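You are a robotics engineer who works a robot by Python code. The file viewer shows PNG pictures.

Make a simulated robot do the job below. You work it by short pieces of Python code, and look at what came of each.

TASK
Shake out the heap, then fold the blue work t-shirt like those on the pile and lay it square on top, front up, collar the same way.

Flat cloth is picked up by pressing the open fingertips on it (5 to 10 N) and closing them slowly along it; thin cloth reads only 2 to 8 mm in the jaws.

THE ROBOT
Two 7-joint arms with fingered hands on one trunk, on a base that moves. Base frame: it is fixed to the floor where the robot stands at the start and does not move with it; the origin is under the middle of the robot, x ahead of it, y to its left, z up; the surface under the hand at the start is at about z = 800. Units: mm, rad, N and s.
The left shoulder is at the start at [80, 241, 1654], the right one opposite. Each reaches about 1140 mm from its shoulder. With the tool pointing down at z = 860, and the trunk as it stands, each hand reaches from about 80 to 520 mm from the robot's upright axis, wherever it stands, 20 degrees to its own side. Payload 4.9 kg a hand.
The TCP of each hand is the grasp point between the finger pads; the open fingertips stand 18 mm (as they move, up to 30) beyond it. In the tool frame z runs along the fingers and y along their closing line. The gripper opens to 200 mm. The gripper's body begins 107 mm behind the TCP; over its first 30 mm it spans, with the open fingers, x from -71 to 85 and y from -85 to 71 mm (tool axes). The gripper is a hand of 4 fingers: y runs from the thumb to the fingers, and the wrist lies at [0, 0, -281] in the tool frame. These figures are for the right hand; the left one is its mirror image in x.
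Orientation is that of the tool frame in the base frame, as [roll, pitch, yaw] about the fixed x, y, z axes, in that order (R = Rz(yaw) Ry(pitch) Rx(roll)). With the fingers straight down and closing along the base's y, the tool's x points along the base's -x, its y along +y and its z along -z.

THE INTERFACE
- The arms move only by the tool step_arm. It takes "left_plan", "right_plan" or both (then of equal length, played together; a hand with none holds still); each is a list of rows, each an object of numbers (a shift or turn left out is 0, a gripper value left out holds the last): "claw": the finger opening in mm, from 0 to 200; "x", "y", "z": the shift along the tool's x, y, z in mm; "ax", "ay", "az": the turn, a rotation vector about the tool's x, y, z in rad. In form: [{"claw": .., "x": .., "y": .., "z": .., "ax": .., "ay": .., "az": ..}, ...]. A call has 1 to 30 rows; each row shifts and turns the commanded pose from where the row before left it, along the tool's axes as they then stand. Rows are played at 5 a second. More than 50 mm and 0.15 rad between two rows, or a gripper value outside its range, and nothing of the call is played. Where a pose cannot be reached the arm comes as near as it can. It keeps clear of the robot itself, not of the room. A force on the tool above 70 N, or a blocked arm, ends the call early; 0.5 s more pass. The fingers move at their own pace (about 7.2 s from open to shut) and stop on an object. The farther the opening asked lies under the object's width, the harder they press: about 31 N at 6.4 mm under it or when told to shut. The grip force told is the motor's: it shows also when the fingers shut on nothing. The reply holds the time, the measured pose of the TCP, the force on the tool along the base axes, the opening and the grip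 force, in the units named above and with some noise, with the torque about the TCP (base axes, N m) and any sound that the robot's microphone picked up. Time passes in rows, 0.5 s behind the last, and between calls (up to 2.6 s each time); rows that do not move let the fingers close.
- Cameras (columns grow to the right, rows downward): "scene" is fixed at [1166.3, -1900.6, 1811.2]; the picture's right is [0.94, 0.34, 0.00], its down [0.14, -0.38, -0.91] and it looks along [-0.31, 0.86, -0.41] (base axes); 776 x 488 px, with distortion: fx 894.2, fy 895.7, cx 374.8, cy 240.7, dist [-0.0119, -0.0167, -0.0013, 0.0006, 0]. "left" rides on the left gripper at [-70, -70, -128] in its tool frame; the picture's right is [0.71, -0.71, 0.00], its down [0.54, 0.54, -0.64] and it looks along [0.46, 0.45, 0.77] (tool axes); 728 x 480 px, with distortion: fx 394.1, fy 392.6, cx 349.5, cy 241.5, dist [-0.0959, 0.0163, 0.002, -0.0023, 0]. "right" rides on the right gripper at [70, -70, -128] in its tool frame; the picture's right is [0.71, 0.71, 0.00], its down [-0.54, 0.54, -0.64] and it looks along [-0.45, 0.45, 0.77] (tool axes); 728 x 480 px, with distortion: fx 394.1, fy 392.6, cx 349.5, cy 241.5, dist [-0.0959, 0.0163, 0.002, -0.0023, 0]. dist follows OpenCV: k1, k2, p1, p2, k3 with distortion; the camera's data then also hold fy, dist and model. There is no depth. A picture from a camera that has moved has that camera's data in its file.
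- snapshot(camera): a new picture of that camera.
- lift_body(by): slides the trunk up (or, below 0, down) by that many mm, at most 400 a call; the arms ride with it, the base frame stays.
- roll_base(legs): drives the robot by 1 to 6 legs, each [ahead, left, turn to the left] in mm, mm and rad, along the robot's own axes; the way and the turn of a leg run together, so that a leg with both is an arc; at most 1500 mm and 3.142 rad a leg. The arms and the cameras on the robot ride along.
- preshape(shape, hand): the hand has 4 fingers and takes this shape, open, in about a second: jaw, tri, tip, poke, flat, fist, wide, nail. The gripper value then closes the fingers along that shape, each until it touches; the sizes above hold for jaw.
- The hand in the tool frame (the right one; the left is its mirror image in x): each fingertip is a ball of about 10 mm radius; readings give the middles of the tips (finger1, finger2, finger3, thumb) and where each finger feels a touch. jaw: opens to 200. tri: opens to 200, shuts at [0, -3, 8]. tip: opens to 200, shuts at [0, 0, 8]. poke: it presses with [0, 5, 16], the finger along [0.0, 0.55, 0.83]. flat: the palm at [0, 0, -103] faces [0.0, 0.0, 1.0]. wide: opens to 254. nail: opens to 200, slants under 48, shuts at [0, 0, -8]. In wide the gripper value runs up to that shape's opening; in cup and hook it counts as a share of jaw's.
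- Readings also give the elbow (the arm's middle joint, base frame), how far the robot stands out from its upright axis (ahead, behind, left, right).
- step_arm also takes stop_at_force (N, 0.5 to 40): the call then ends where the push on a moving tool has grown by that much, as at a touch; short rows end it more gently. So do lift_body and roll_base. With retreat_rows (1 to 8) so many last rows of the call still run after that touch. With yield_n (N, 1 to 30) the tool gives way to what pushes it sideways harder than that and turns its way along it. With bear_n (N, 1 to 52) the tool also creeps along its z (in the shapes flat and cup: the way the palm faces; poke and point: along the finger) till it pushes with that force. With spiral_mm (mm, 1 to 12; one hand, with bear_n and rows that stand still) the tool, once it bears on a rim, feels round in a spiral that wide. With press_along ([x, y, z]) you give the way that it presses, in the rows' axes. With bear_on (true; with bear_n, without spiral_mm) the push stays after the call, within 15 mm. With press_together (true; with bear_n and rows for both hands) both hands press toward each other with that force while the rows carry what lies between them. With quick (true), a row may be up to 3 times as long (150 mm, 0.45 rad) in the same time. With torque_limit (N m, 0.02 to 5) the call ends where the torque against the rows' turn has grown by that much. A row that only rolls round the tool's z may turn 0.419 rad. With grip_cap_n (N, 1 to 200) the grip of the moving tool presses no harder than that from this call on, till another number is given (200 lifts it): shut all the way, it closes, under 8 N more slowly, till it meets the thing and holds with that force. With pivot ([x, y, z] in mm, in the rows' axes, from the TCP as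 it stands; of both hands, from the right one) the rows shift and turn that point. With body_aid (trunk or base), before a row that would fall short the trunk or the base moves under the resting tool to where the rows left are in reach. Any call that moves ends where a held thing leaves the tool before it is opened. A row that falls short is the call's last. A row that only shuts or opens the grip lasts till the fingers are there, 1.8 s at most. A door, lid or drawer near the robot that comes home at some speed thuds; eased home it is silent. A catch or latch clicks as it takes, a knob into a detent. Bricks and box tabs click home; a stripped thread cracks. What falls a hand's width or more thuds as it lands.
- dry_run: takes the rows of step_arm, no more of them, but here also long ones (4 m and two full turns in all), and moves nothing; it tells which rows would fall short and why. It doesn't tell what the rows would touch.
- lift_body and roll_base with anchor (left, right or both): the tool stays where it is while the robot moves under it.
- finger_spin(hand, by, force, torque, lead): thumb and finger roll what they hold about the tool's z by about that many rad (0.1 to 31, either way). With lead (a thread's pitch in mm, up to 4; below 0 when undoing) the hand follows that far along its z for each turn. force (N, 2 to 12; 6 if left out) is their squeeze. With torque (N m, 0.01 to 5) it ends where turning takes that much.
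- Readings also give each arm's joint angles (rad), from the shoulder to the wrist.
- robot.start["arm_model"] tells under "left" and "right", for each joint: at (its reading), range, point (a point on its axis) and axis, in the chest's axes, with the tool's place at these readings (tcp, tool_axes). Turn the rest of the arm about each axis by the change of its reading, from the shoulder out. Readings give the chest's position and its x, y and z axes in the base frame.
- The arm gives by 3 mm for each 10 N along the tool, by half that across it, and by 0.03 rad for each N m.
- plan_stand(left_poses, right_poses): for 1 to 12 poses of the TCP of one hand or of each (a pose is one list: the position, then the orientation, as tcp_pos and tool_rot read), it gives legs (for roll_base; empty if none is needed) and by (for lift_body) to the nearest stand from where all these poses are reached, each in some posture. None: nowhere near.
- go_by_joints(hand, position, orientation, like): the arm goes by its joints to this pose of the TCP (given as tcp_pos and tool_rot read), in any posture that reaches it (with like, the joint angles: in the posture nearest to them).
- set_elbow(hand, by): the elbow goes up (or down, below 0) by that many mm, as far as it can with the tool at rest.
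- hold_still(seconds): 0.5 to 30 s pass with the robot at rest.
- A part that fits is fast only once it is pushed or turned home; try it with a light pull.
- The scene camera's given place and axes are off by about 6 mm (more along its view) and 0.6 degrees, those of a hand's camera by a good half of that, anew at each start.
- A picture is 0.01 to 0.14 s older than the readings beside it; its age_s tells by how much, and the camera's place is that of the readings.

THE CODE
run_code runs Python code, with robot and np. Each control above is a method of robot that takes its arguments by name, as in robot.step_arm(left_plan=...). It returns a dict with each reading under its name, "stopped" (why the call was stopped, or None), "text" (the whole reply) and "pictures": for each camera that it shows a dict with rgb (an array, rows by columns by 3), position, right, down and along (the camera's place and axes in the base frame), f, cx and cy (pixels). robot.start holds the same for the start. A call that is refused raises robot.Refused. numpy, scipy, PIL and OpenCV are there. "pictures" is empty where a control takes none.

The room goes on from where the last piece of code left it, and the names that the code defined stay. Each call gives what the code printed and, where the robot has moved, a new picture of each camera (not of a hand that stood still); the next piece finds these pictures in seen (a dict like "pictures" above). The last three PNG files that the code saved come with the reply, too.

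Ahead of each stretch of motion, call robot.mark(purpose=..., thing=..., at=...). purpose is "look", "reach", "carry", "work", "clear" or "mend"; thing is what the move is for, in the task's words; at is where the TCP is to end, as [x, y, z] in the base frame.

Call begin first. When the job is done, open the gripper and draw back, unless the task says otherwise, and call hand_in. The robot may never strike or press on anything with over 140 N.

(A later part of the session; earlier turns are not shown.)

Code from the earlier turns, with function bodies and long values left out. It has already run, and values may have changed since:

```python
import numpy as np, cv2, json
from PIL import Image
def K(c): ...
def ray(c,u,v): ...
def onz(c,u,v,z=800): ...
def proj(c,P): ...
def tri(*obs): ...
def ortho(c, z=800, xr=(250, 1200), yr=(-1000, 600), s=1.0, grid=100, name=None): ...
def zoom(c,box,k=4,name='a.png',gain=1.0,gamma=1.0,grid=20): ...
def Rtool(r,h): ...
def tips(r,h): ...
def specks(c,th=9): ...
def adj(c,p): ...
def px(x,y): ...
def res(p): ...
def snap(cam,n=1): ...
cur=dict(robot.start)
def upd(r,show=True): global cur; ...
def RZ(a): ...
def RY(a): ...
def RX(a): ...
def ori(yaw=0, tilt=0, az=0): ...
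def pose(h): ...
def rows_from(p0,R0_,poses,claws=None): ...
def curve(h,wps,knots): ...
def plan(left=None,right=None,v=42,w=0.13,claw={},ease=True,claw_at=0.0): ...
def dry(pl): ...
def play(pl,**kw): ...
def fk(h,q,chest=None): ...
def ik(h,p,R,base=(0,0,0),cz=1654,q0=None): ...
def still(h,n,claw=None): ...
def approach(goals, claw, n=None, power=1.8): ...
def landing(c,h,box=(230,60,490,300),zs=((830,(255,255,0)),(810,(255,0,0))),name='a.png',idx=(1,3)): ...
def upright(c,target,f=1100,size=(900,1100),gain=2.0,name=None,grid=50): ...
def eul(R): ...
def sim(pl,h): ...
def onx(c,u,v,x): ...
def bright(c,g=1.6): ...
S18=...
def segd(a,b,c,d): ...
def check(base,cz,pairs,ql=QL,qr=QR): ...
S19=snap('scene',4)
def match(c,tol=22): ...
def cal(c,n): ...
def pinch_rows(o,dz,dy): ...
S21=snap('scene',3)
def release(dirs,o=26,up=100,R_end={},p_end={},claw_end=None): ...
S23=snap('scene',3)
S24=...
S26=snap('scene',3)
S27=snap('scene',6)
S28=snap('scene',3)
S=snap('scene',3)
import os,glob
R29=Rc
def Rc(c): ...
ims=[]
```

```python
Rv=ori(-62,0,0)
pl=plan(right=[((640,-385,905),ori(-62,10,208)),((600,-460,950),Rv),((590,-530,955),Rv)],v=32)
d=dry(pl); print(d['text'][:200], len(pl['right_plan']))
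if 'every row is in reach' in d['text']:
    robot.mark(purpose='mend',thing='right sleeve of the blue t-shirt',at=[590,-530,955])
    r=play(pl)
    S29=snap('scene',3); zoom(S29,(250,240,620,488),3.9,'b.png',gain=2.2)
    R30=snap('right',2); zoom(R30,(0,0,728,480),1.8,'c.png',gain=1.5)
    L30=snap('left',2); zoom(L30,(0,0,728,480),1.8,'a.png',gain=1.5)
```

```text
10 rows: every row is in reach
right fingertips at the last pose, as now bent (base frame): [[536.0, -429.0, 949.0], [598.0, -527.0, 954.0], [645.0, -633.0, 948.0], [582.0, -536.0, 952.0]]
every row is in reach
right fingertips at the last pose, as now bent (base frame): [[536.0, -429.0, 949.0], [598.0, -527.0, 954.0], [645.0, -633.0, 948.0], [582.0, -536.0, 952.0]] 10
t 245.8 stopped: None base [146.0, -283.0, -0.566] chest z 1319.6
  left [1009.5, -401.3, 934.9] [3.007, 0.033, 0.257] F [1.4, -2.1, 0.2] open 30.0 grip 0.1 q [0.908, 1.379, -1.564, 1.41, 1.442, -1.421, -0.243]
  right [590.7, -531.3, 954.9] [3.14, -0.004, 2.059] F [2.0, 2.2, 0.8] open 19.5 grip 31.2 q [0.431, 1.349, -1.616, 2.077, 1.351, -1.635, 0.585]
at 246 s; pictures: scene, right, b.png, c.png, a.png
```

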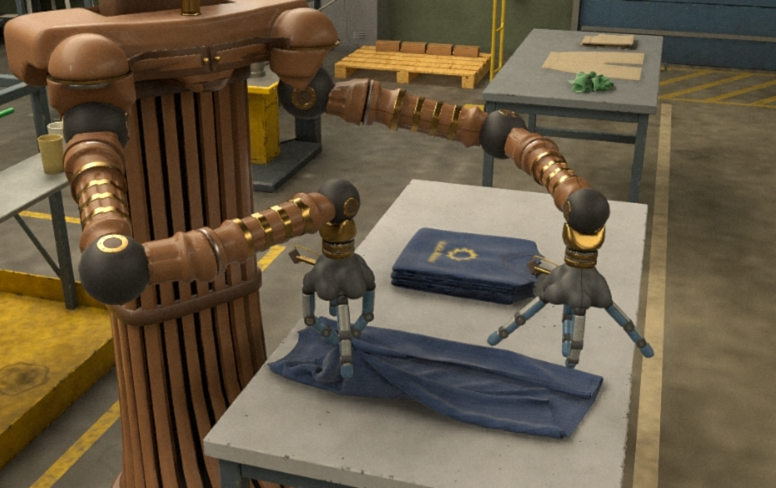

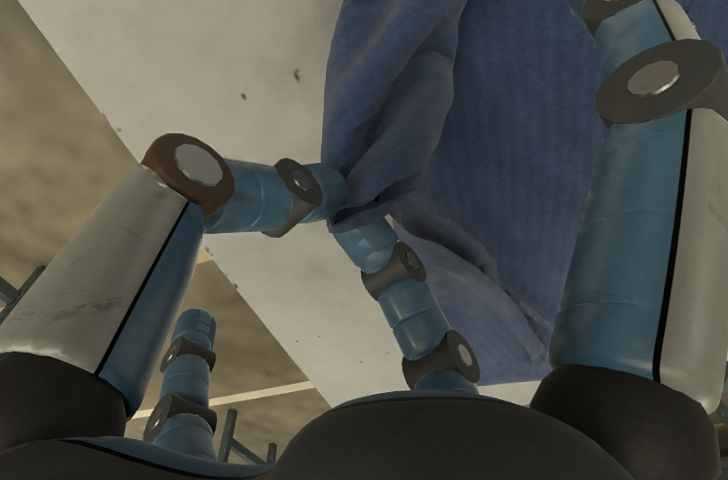

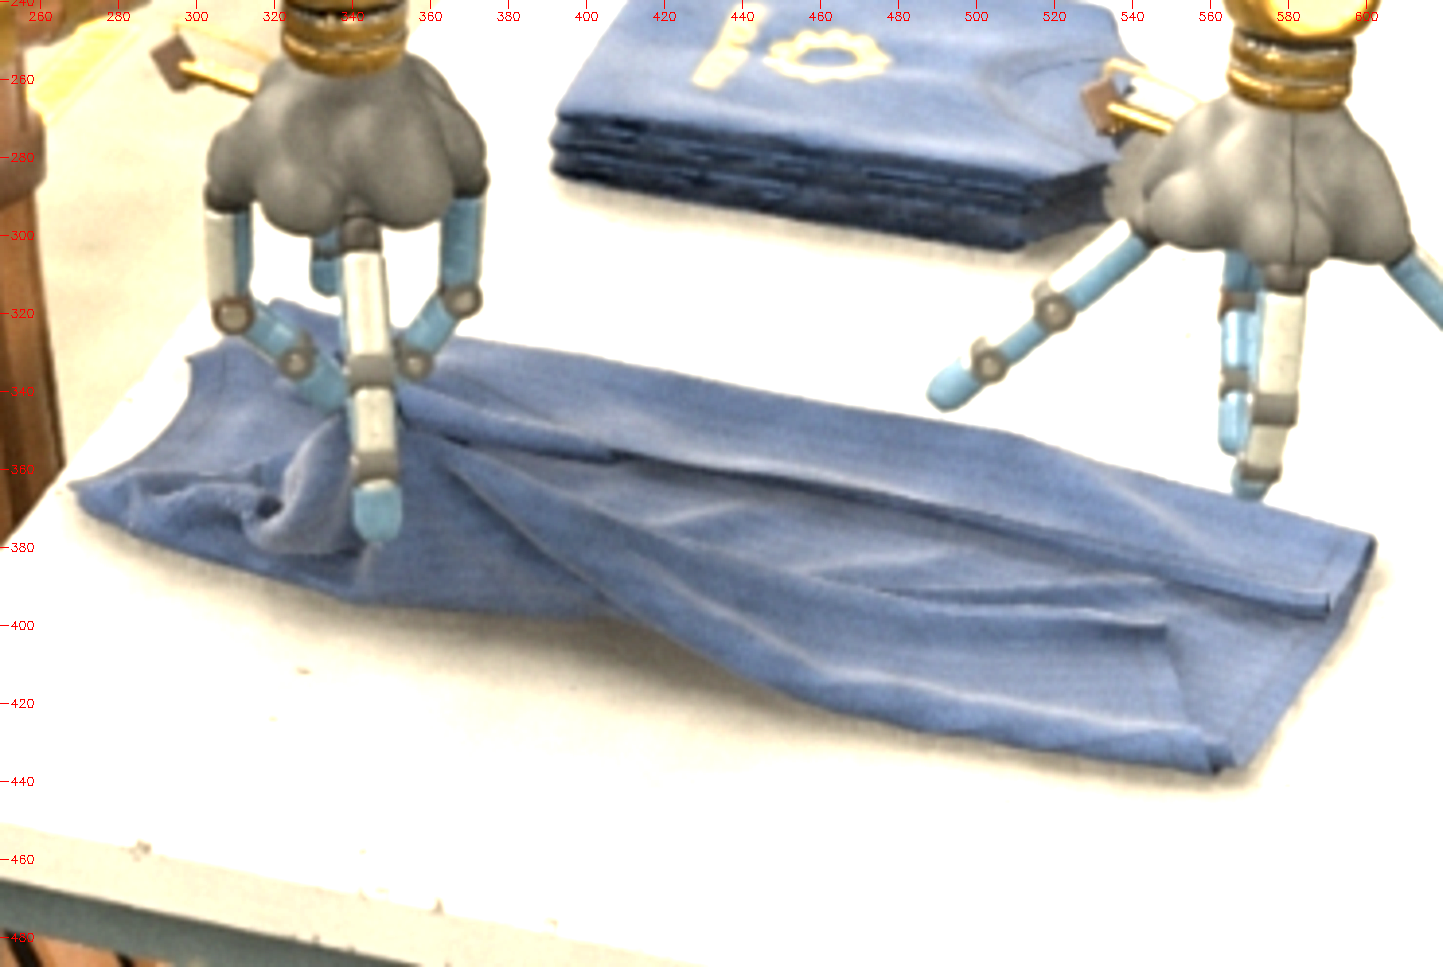

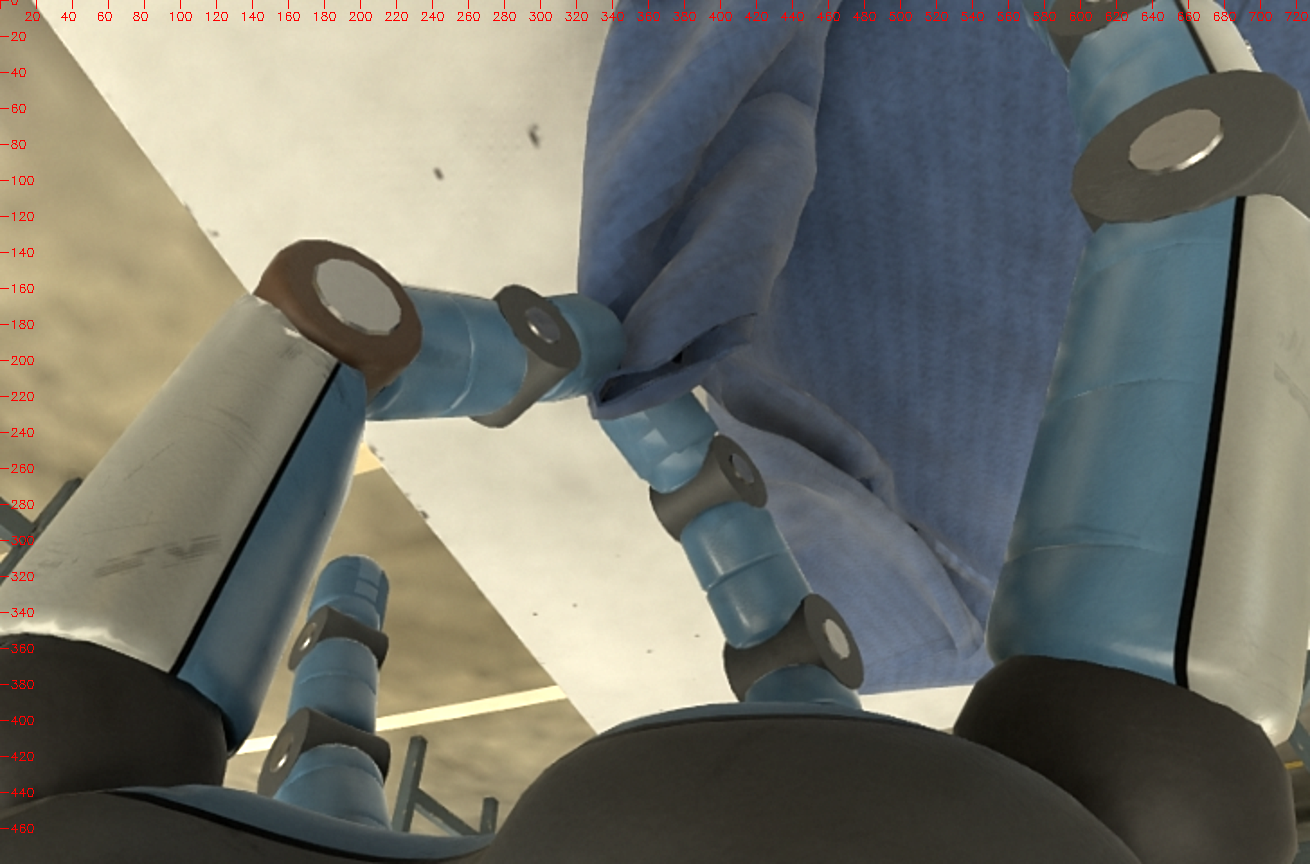

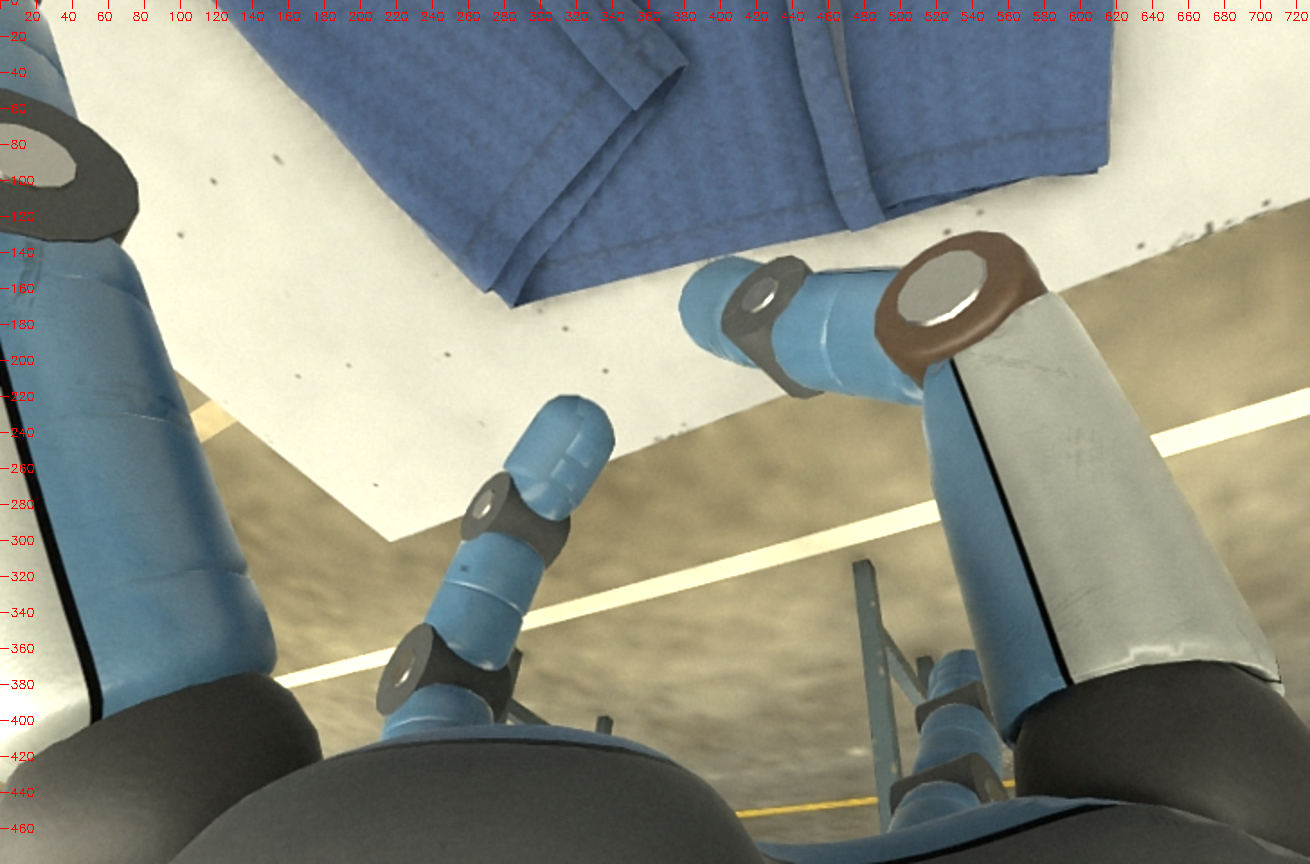

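```python
import linecache
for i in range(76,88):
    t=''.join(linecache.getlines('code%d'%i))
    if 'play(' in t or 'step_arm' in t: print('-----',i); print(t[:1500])
zoom(L30,(220,0,520,200),4.5,'a.png',gain=1.8)
zoom(S29,(440,360,620,450),8,'b.png',gain=2.2)
ortho(bright(L30,1.5),z=812,xr=(880,1120),yr=(-560,-220),s=3,grid=20,name='c.png')
```

```text
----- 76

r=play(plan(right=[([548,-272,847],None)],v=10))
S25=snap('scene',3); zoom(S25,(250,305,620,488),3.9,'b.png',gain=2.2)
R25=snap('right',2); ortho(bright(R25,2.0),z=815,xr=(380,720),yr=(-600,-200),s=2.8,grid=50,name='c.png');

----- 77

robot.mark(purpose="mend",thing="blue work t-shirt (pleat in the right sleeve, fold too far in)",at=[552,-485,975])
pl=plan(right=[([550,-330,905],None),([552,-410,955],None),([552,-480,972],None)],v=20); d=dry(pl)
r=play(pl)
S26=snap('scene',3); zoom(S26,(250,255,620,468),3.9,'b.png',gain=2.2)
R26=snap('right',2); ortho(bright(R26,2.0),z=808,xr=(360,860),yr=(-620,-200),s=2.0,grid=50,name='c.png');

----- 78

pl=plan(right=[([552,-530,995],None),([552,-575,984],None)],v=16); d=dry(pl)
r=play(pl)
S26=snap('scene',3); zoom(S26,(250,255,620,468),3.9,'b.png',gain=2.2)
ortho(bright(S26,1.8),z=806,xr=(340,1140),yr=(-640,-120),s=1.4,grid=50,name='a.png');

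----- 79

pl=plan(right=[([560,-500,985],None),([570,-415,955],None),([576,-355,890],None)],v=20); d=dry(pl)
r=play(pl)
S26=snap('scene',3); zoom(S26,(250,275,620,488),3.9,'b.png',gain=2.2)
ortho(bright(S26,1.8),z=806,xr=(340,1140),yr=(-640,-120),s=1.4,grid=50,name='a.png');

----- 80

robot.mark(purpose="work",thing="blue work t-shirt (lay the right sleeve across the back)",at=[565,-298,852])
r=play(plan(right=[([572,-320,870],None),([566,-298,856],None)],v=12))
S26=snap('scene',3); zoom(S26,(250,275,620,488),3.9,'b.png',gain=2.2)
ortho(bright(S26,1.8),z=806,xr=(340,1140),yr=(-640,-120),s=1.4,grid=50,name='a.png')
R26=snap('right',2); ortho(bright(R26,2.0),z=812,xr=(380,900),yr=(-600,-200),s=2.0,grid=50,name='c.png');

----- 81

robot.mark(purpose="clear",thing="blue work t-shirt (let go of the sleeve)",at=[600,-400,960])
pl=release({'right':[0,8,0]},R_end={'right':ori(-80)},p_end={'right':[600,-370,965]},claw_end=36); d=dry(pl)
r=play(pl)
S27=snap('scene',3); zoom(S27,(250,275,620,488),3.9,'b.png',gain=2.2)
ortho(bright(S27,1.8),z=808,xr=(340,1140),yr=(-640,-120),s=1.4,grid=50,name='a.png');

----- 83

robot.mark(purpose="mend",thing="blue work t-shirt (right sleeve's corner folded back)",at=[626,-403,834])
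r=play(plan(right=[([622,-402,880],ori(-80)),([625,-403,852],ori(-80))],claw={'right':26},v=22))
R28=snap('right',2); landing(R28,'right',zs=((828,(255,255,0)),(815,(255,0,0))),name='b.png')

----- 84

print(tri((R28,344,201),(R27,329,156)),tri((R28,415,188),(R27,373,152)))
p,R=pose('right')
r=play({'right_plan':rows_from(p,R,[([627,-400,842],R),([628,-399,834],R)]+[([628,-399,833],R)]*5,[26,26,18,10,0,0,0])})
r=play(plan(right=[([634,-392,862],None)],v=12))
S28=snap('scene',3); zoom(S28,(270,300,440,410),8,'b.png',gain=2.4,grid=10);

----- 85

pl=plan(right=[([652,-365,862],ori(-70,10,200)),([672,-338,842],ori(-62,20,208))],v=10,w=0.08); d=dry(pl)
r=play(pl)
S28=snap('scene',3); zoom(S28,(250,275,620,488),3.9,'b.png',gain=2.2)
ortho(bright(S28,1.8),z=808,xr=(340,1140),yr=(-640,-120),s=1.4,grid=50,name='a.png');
at 246 s; pictures: a.png, b.png, c.png
```

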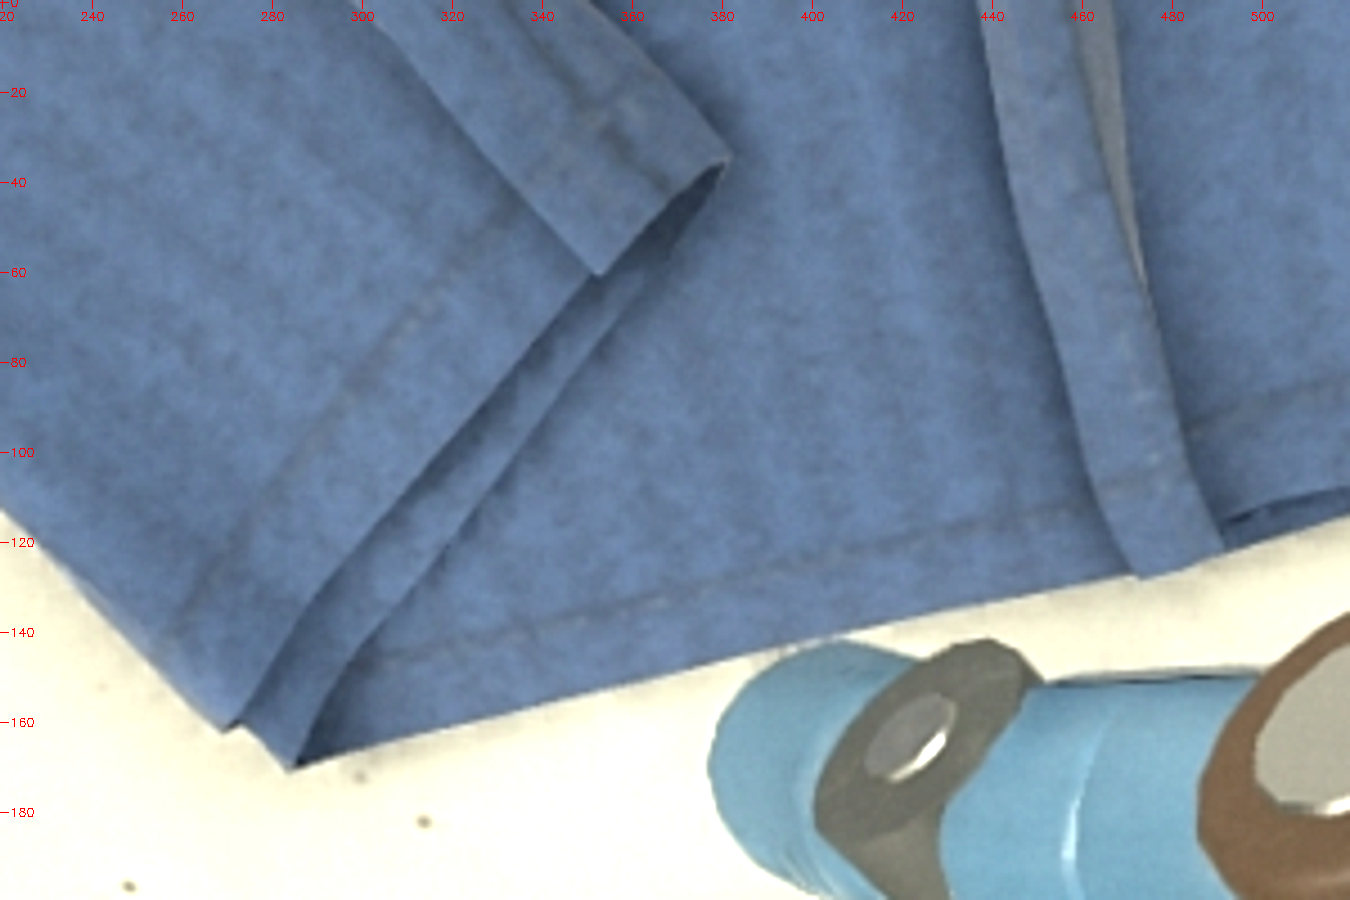

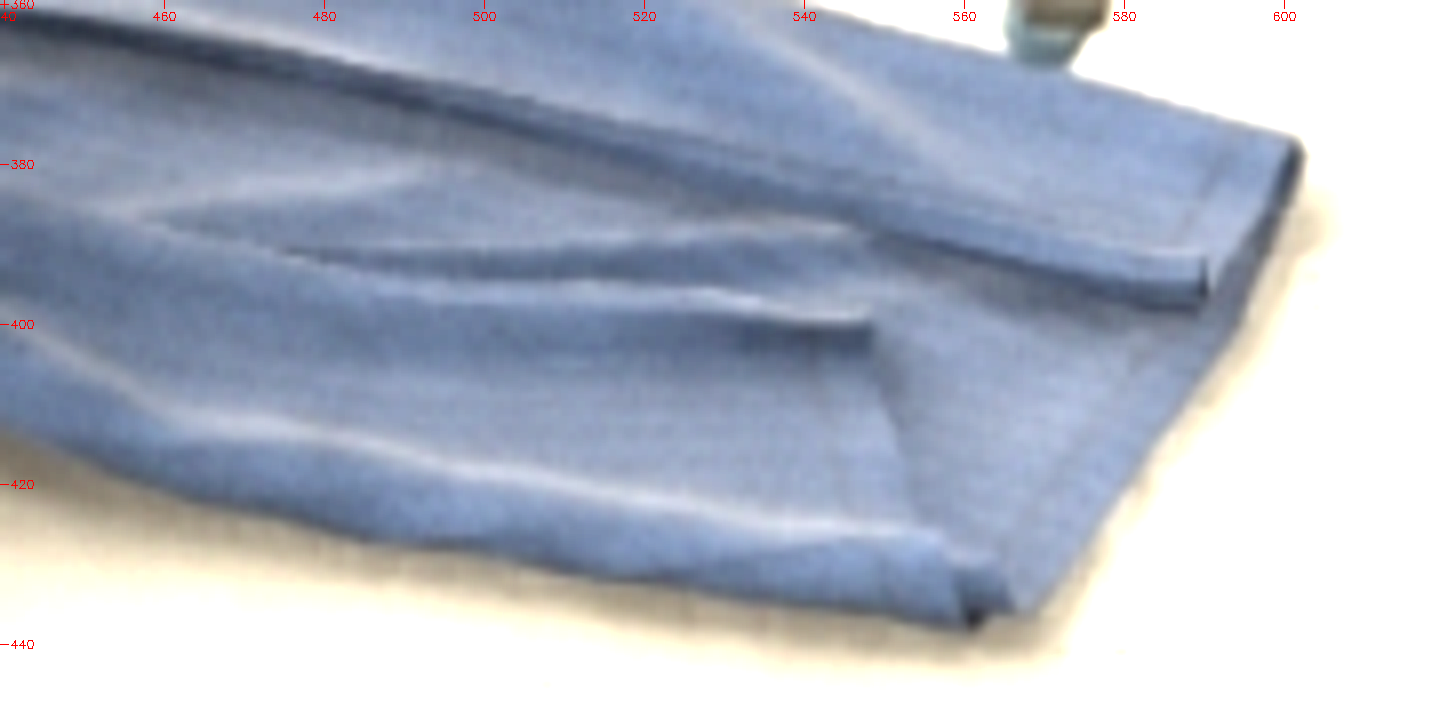

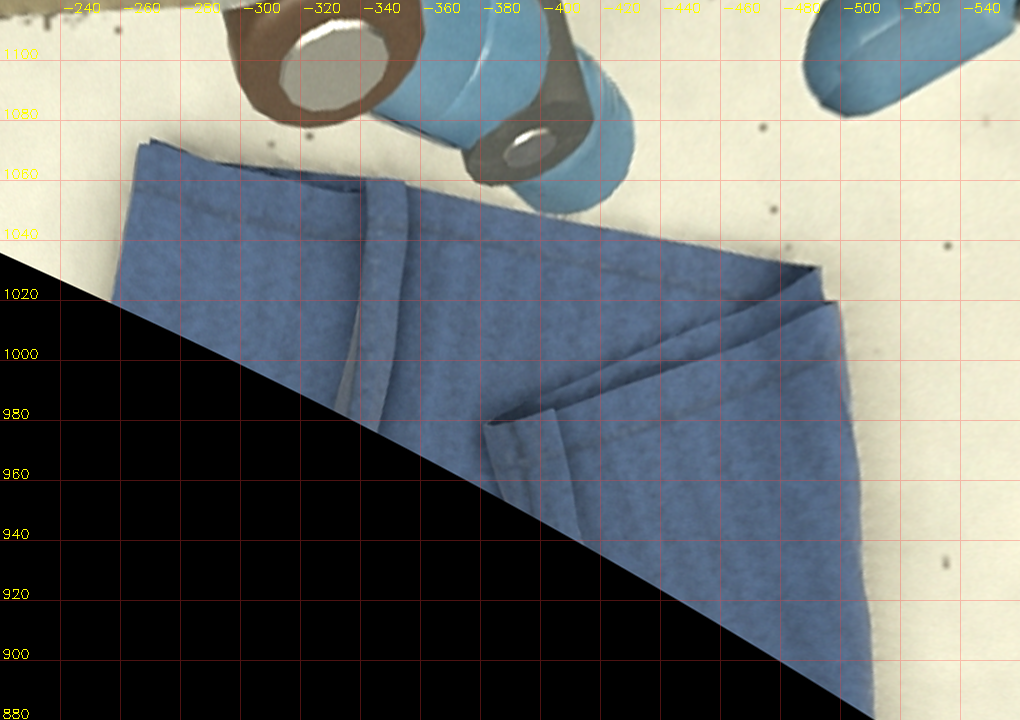

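```python
print(tri((L30,353,60.5),(S29,548.5,399.5)),tri((L30,381.5,35),(S29,547,388.5)),tri((L30,284.5,170.5),(S29,567,436)),tri((L30,473,127.5),(S29,590,397.5)),tri((L30,269.5,162),(S29,560,437.5)))
print(tips(cur,'left')-pose('left')[0]); print(tips(cur,'right')-pose('right')[0])
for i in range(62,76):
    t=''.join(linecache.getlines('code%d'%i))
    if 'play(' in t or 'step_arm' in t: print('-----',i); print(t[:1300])
```

```text
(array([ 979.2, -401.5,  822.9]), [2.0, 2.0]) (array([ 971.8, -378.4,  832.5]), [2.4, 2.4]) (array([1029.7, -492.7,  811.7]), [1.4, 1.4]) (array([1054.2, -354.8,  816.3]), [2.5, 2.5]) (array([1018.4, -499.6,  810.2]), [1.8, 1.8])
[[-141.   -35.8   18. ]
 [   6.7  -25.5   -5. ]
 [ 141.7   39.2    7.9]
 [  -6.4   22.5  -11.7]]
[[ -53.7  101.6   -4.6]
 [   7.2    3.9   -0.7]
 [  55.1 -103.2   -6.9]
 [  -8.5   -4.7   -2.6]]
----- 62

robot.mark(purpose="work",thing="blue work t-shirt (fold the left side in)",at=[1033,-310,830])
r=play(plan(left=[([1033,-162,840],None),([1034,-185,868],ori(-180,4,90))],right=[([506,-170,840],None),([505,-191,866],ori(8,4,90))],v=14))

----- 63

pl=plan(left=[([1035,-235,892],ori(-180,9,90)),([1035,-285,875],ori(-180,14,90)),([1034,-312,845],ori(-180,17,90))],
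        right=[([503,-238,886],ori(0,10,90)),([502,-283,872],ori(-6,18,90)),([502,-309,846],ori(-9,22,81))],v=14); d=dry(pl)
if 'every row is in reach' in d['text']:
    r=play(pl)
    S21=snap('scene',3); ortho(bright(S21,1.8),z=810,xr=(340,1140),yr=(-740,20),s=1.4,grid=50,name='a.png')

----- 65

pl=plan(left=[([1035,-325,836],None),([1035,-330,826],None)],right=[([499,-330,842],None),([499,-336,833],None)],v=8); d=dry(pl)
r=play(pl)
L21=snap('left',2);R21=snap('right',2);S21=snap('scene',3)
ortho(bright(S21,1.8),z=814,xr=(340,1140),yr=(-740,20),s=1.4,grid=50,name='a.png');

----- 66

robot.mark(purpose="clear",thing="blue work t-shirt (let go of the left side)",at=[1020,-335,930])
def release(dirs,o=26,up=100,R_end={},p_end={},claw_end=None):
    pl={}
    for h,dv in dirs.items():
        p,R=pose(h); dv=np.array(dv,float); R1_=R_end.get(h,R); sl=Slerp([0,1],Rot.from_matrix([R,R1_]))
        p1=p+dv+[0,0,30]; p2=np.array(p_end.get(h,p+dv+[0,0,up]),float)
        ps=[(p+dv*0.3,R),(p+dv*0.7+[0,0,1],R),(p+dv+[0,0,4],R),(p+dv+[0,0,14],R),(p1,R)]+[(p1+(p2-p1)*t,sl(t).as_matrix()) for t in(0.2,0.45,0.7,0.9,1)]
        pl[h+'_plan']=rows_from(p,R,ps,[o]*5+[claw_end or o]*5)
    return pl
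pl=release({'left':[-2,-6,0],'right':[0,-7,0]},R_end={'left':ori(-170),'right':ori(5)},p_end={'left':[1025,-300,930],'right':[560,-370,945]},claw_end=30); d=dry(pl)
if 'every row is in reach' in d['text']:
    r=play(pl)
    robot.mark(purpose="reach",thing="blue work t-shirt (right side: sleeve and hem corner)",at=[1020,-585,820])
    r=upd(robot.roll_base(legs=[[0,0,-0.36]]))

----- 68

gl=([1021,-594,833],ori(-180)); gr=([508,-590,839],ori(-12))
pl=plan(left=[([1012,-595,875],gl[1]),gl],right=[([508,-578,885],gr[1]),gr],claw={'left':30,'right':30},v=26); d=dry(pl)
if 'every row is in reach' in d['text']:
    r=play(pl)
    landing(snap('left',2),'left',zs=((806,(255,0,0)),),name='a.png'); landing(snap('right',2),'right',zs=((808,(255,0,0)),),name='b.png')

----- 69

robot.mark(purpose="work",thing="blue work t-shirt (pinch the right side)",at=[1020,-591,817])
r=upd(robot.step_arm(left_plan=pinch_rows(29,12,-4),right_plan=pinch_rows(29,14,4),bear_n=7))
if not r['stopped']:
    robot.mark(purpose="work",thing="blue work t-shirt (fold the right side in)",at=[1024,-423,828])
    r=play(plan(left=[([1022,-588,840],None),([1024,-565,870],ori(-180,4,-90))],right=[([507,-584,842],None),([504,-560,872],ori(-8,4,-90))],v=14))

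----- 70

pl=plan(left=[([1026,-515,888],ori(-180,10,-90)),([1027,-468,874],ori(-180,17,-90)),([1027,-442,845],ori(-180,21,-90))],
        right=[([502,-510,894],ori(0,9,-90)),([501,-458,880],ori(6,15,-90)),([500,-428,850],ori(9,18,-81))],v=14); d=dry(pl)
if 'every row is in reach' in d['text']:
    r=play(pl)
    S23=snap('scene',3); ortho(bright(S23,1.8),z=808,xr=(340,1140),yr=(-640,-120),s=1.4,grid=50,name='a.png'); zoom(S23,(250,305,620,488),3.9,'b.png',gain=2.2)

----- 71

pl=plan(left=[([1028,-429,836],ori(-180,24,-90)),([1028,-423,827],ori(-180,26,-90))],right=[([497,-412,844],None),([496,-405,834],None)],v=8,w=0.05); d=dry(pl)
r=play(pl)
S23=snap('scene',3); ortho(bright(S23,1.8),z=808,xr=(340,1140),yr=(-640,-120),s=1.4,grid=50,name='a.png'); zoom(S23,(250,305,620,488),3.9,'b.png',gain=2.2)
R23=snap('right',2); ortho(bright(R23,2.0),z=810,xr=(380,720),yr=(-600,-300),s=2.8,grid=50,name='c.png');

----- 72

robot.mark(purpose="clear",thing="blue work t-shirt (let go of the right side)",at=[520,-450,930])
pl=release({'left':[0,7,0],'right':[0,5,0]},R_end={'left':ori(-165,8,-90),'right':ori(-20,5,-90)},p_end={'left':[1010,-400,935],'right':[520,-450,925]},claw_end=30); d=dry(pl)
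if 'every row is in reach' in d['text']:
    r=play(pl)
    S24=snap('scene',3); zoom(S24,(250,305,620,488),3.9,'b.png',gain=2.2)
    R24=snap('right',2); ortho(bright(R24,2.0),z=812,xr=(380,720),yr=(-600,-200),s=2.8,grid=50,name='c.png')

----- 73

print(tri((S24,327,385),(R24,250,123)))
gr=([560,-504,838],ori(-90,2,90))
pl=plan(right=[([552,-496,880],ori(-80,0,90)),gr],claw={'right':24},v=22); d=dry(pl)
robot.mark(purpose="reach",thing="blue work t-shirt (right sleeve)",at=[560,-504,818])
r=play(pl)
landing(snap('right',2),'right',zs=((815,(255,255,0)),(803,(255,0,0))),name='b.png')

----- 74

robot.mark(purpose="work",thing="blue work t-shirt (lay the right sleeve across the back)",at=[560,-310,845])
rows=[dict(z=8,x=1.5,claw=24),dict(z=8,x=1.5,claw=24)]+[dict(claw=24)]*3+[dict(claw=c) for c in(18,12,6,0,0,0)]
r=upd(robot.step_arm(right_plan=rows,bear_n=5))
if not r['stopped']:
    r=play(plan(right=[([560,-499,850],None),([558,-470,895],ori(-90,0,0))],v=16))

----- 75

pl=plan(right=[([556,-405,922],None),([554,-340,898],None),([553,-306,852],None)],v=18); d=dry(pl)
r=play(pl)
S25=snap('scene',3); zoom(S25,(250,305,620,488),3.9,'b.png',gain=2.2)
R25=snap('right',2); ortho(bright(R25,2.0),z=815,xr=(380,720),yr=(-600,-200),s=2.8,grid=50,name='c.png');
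at 246 s; pictures: none, as the robot has not moved
```

```python
gl=([958,-394,852],ori(-184))
pl=plan(left=[([966,-395,885],gl[1]),gl],claw={'left':30},v=22); d=dry(pl)
if 'every row is in reach' in d['text']:
    robot.mark(purpose='mend',thing='blue work t-shirt (hem corner of the right flap)',at=[958,-394,829])
    r=play(pl)
    L31=snap('left',2); landing(L31,'left',zs=((822,(255,255,0)),(812,(255,0,0))),name='a.png')
    print(tips(cur,'left'))
```

```text
7 rows: every row is in reach
left fingertips at the last pose, as now bent (base frame): [[813.0, -384.0, 864.0], [957.0, -419.0, 844.0], [1104.0, -403.0, 865.0], [960.0, -369.0, 843.0]]
t 247.6 stopped: None base [146.0, -283.0, -0.566] chest z 1319.3
  left [957.8, -394.1, 851.0] [3.138, 0.0, -0.065] F [0.5, -2.7, -0.2] open 30.0 grip 0.1 q [0.887, 1.332, -1.705, 1.484, 1.339, -1.414, -0.436]
  right [591.3, -531.1, 955.3] [3.14, -0.004, 2.059] F [0.9, 1.2, 0.5] open 19.5 grip 31.5 q [0.429, 1.349, -1.614, 2.077, 1.353, -1.635, 0.585]
[[ 812.1 -385.2  864.2]
 [ 956.3 -419.6  842.6]
 [1104.2 -403.4  863.9]
 [ 959.3 -369.4  842.4]]
at 248 s; pictures: scene, left, a.png
```

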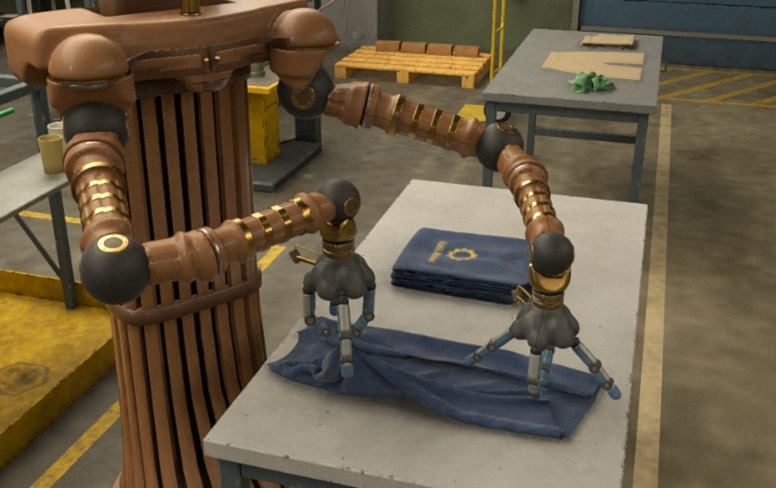

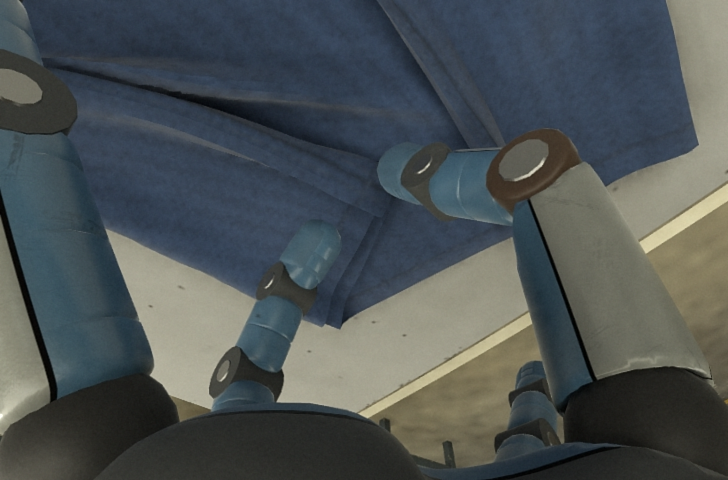

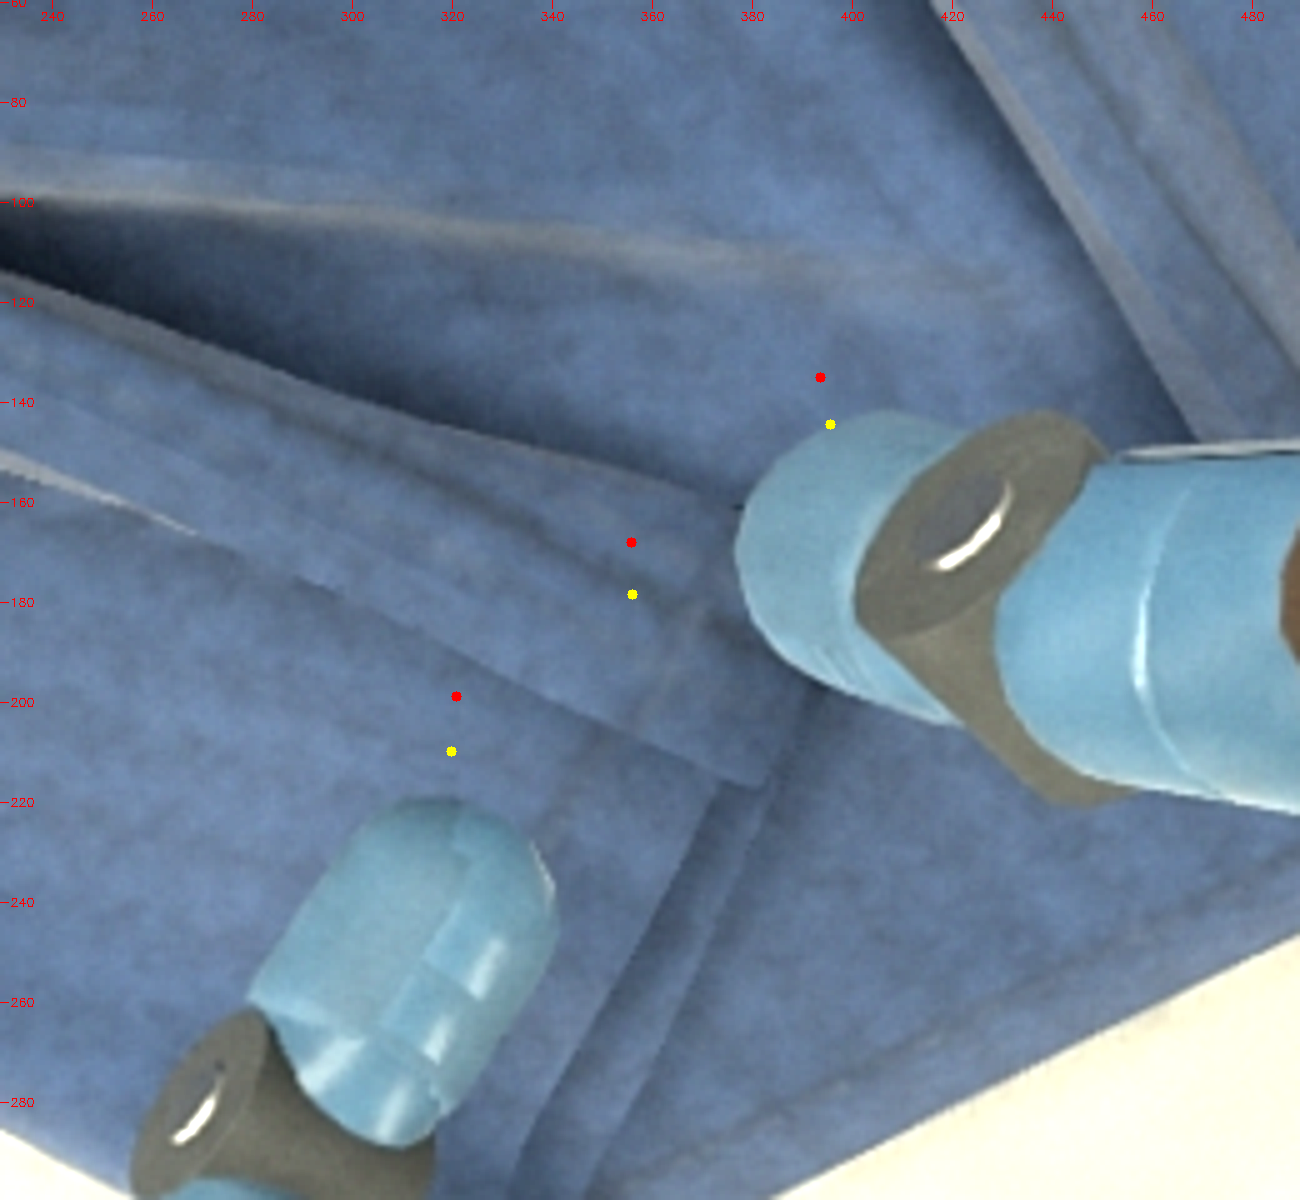

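```python
print(tri((L31,383,217),(L30,353,60.5),(S29,548.5,399.5)))
p,R=pose('left')
r=play({'left_plan':rows_from(p,R,[([958,-394.5,838],R),([958,-395,828],R)]+[([958,-395,827],R)]*7,[30,30,24,18,12,6,0,0,0])})
r=play(plan(left=[([966,-400,850],None),([980,-420,875],None)],right=[([604,-540,952],None),([620,-550,948],None)],v=16))
S30=snap('scene',3); zoom(S30,(250,275,620,488),3.9,'b.png',gain=2.2)
```

```text
(array([ 980. , -401.3,  823.6]), [2.0, 1.1, 3.0])
t 250.5 stopped: None base [146.0, -283.0, -0.566] chest z 1319.3
  left [958.3, -394.8, 828.1] [3.138, 0.0, -0.065] F [0.3, -4.2, 0.5] open 13.2 grip 30.8 q [0.88, 1.3, -1.719, 1.456, 1.312, -1.391, -0.449]
  right [591.3, -531.0, 955.3] [3.14, -0.004, 2.059] F [0.8, 1.2, 0.4] open 19.5 grip 30.5 q [0.429, 1.349, -1.614, 2.077, 1.353, -1.635, 0.585]
t 251.5 stopped: stopped in row 4 (left hand): the held thing left the tool; the commanded pose is now the measured one base [146.0, -283.0, -0.566] chest z 1319.9
  left [968.2, -403.3, 854.9] [3.138, 0.0, -0.065] F [2.3, -2.1, -0.2] open 3.0 grip 0.0 q [0.859, 1.337, -1.696, 1.436, 1.351, -1.412, -0.456]
  right [607.3, -542.2, 950.3] [3.14, -0.005, 2.059] F [1.0, 0.4, 0.7] open 19.5 grip 30.8 q [0.429, 1.346, -1.616, 2.026, 1.349, -1.625, 0.536]
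  > stopped in row 4 (left hand): the held thing left the tool; the commanded pose is now the measured one
at 252 s; pictures: scene, right, left, b.png
```

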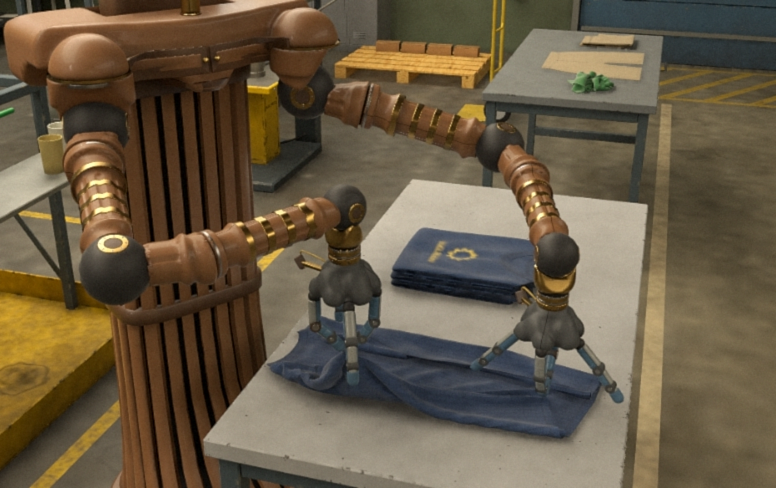

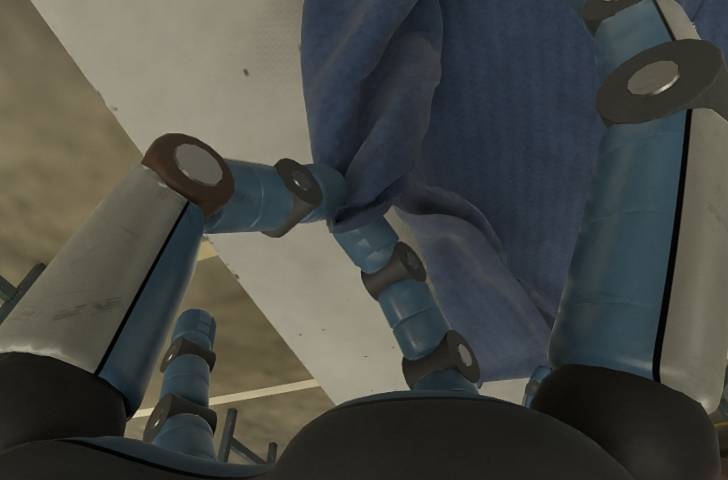

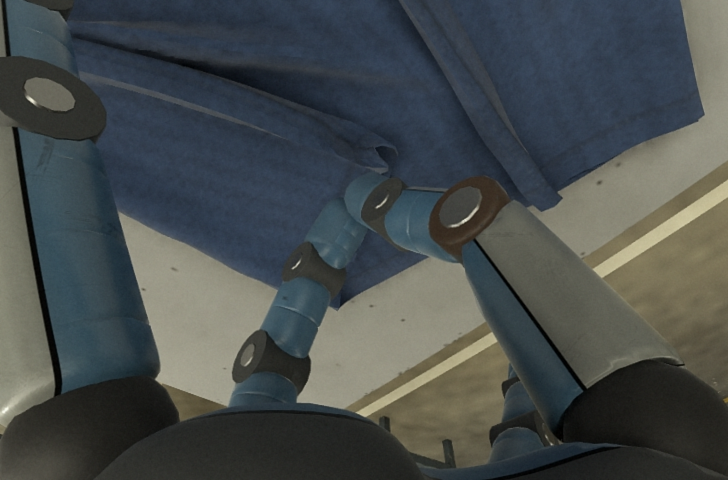

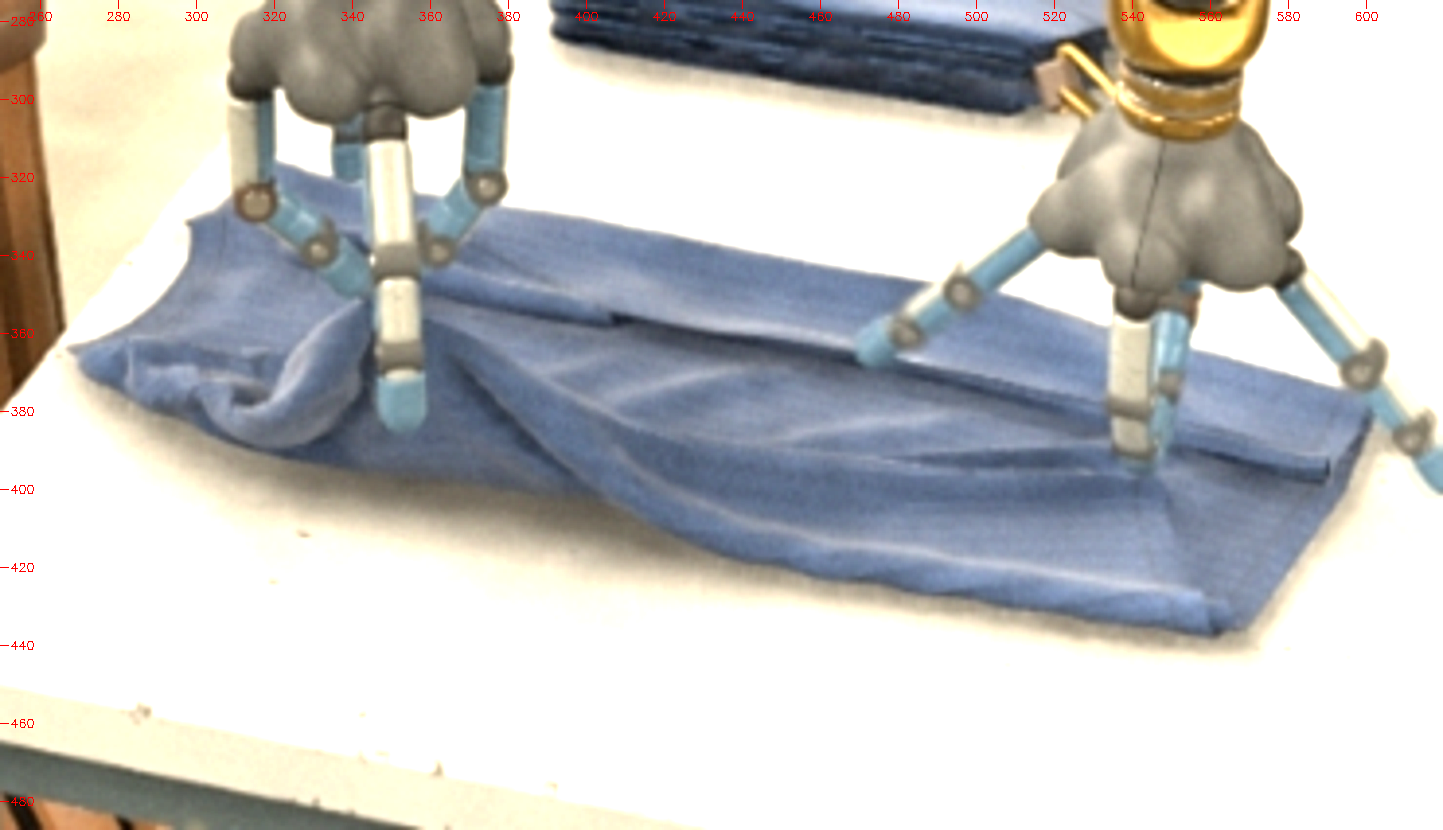

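```python
L32=snap('left',2); zoom(L32,(230,60,490,300),5,'a.png',gain=2.0)
ortho(bright(L32,1.6),z=820,xr=(860,1080),yr=(-520,-300),s=4,grid=20,name='c.png')
print(tips(cur,'left'))
```

```text
[[ 825.2 -394.2  864.5]
 [ 967.3 -415.   847.1]
 [1111.5 -412.4  866. ]
 [ 968.8 -393.   846.8]]
at 252 s; pictures: a.png, c.png
```

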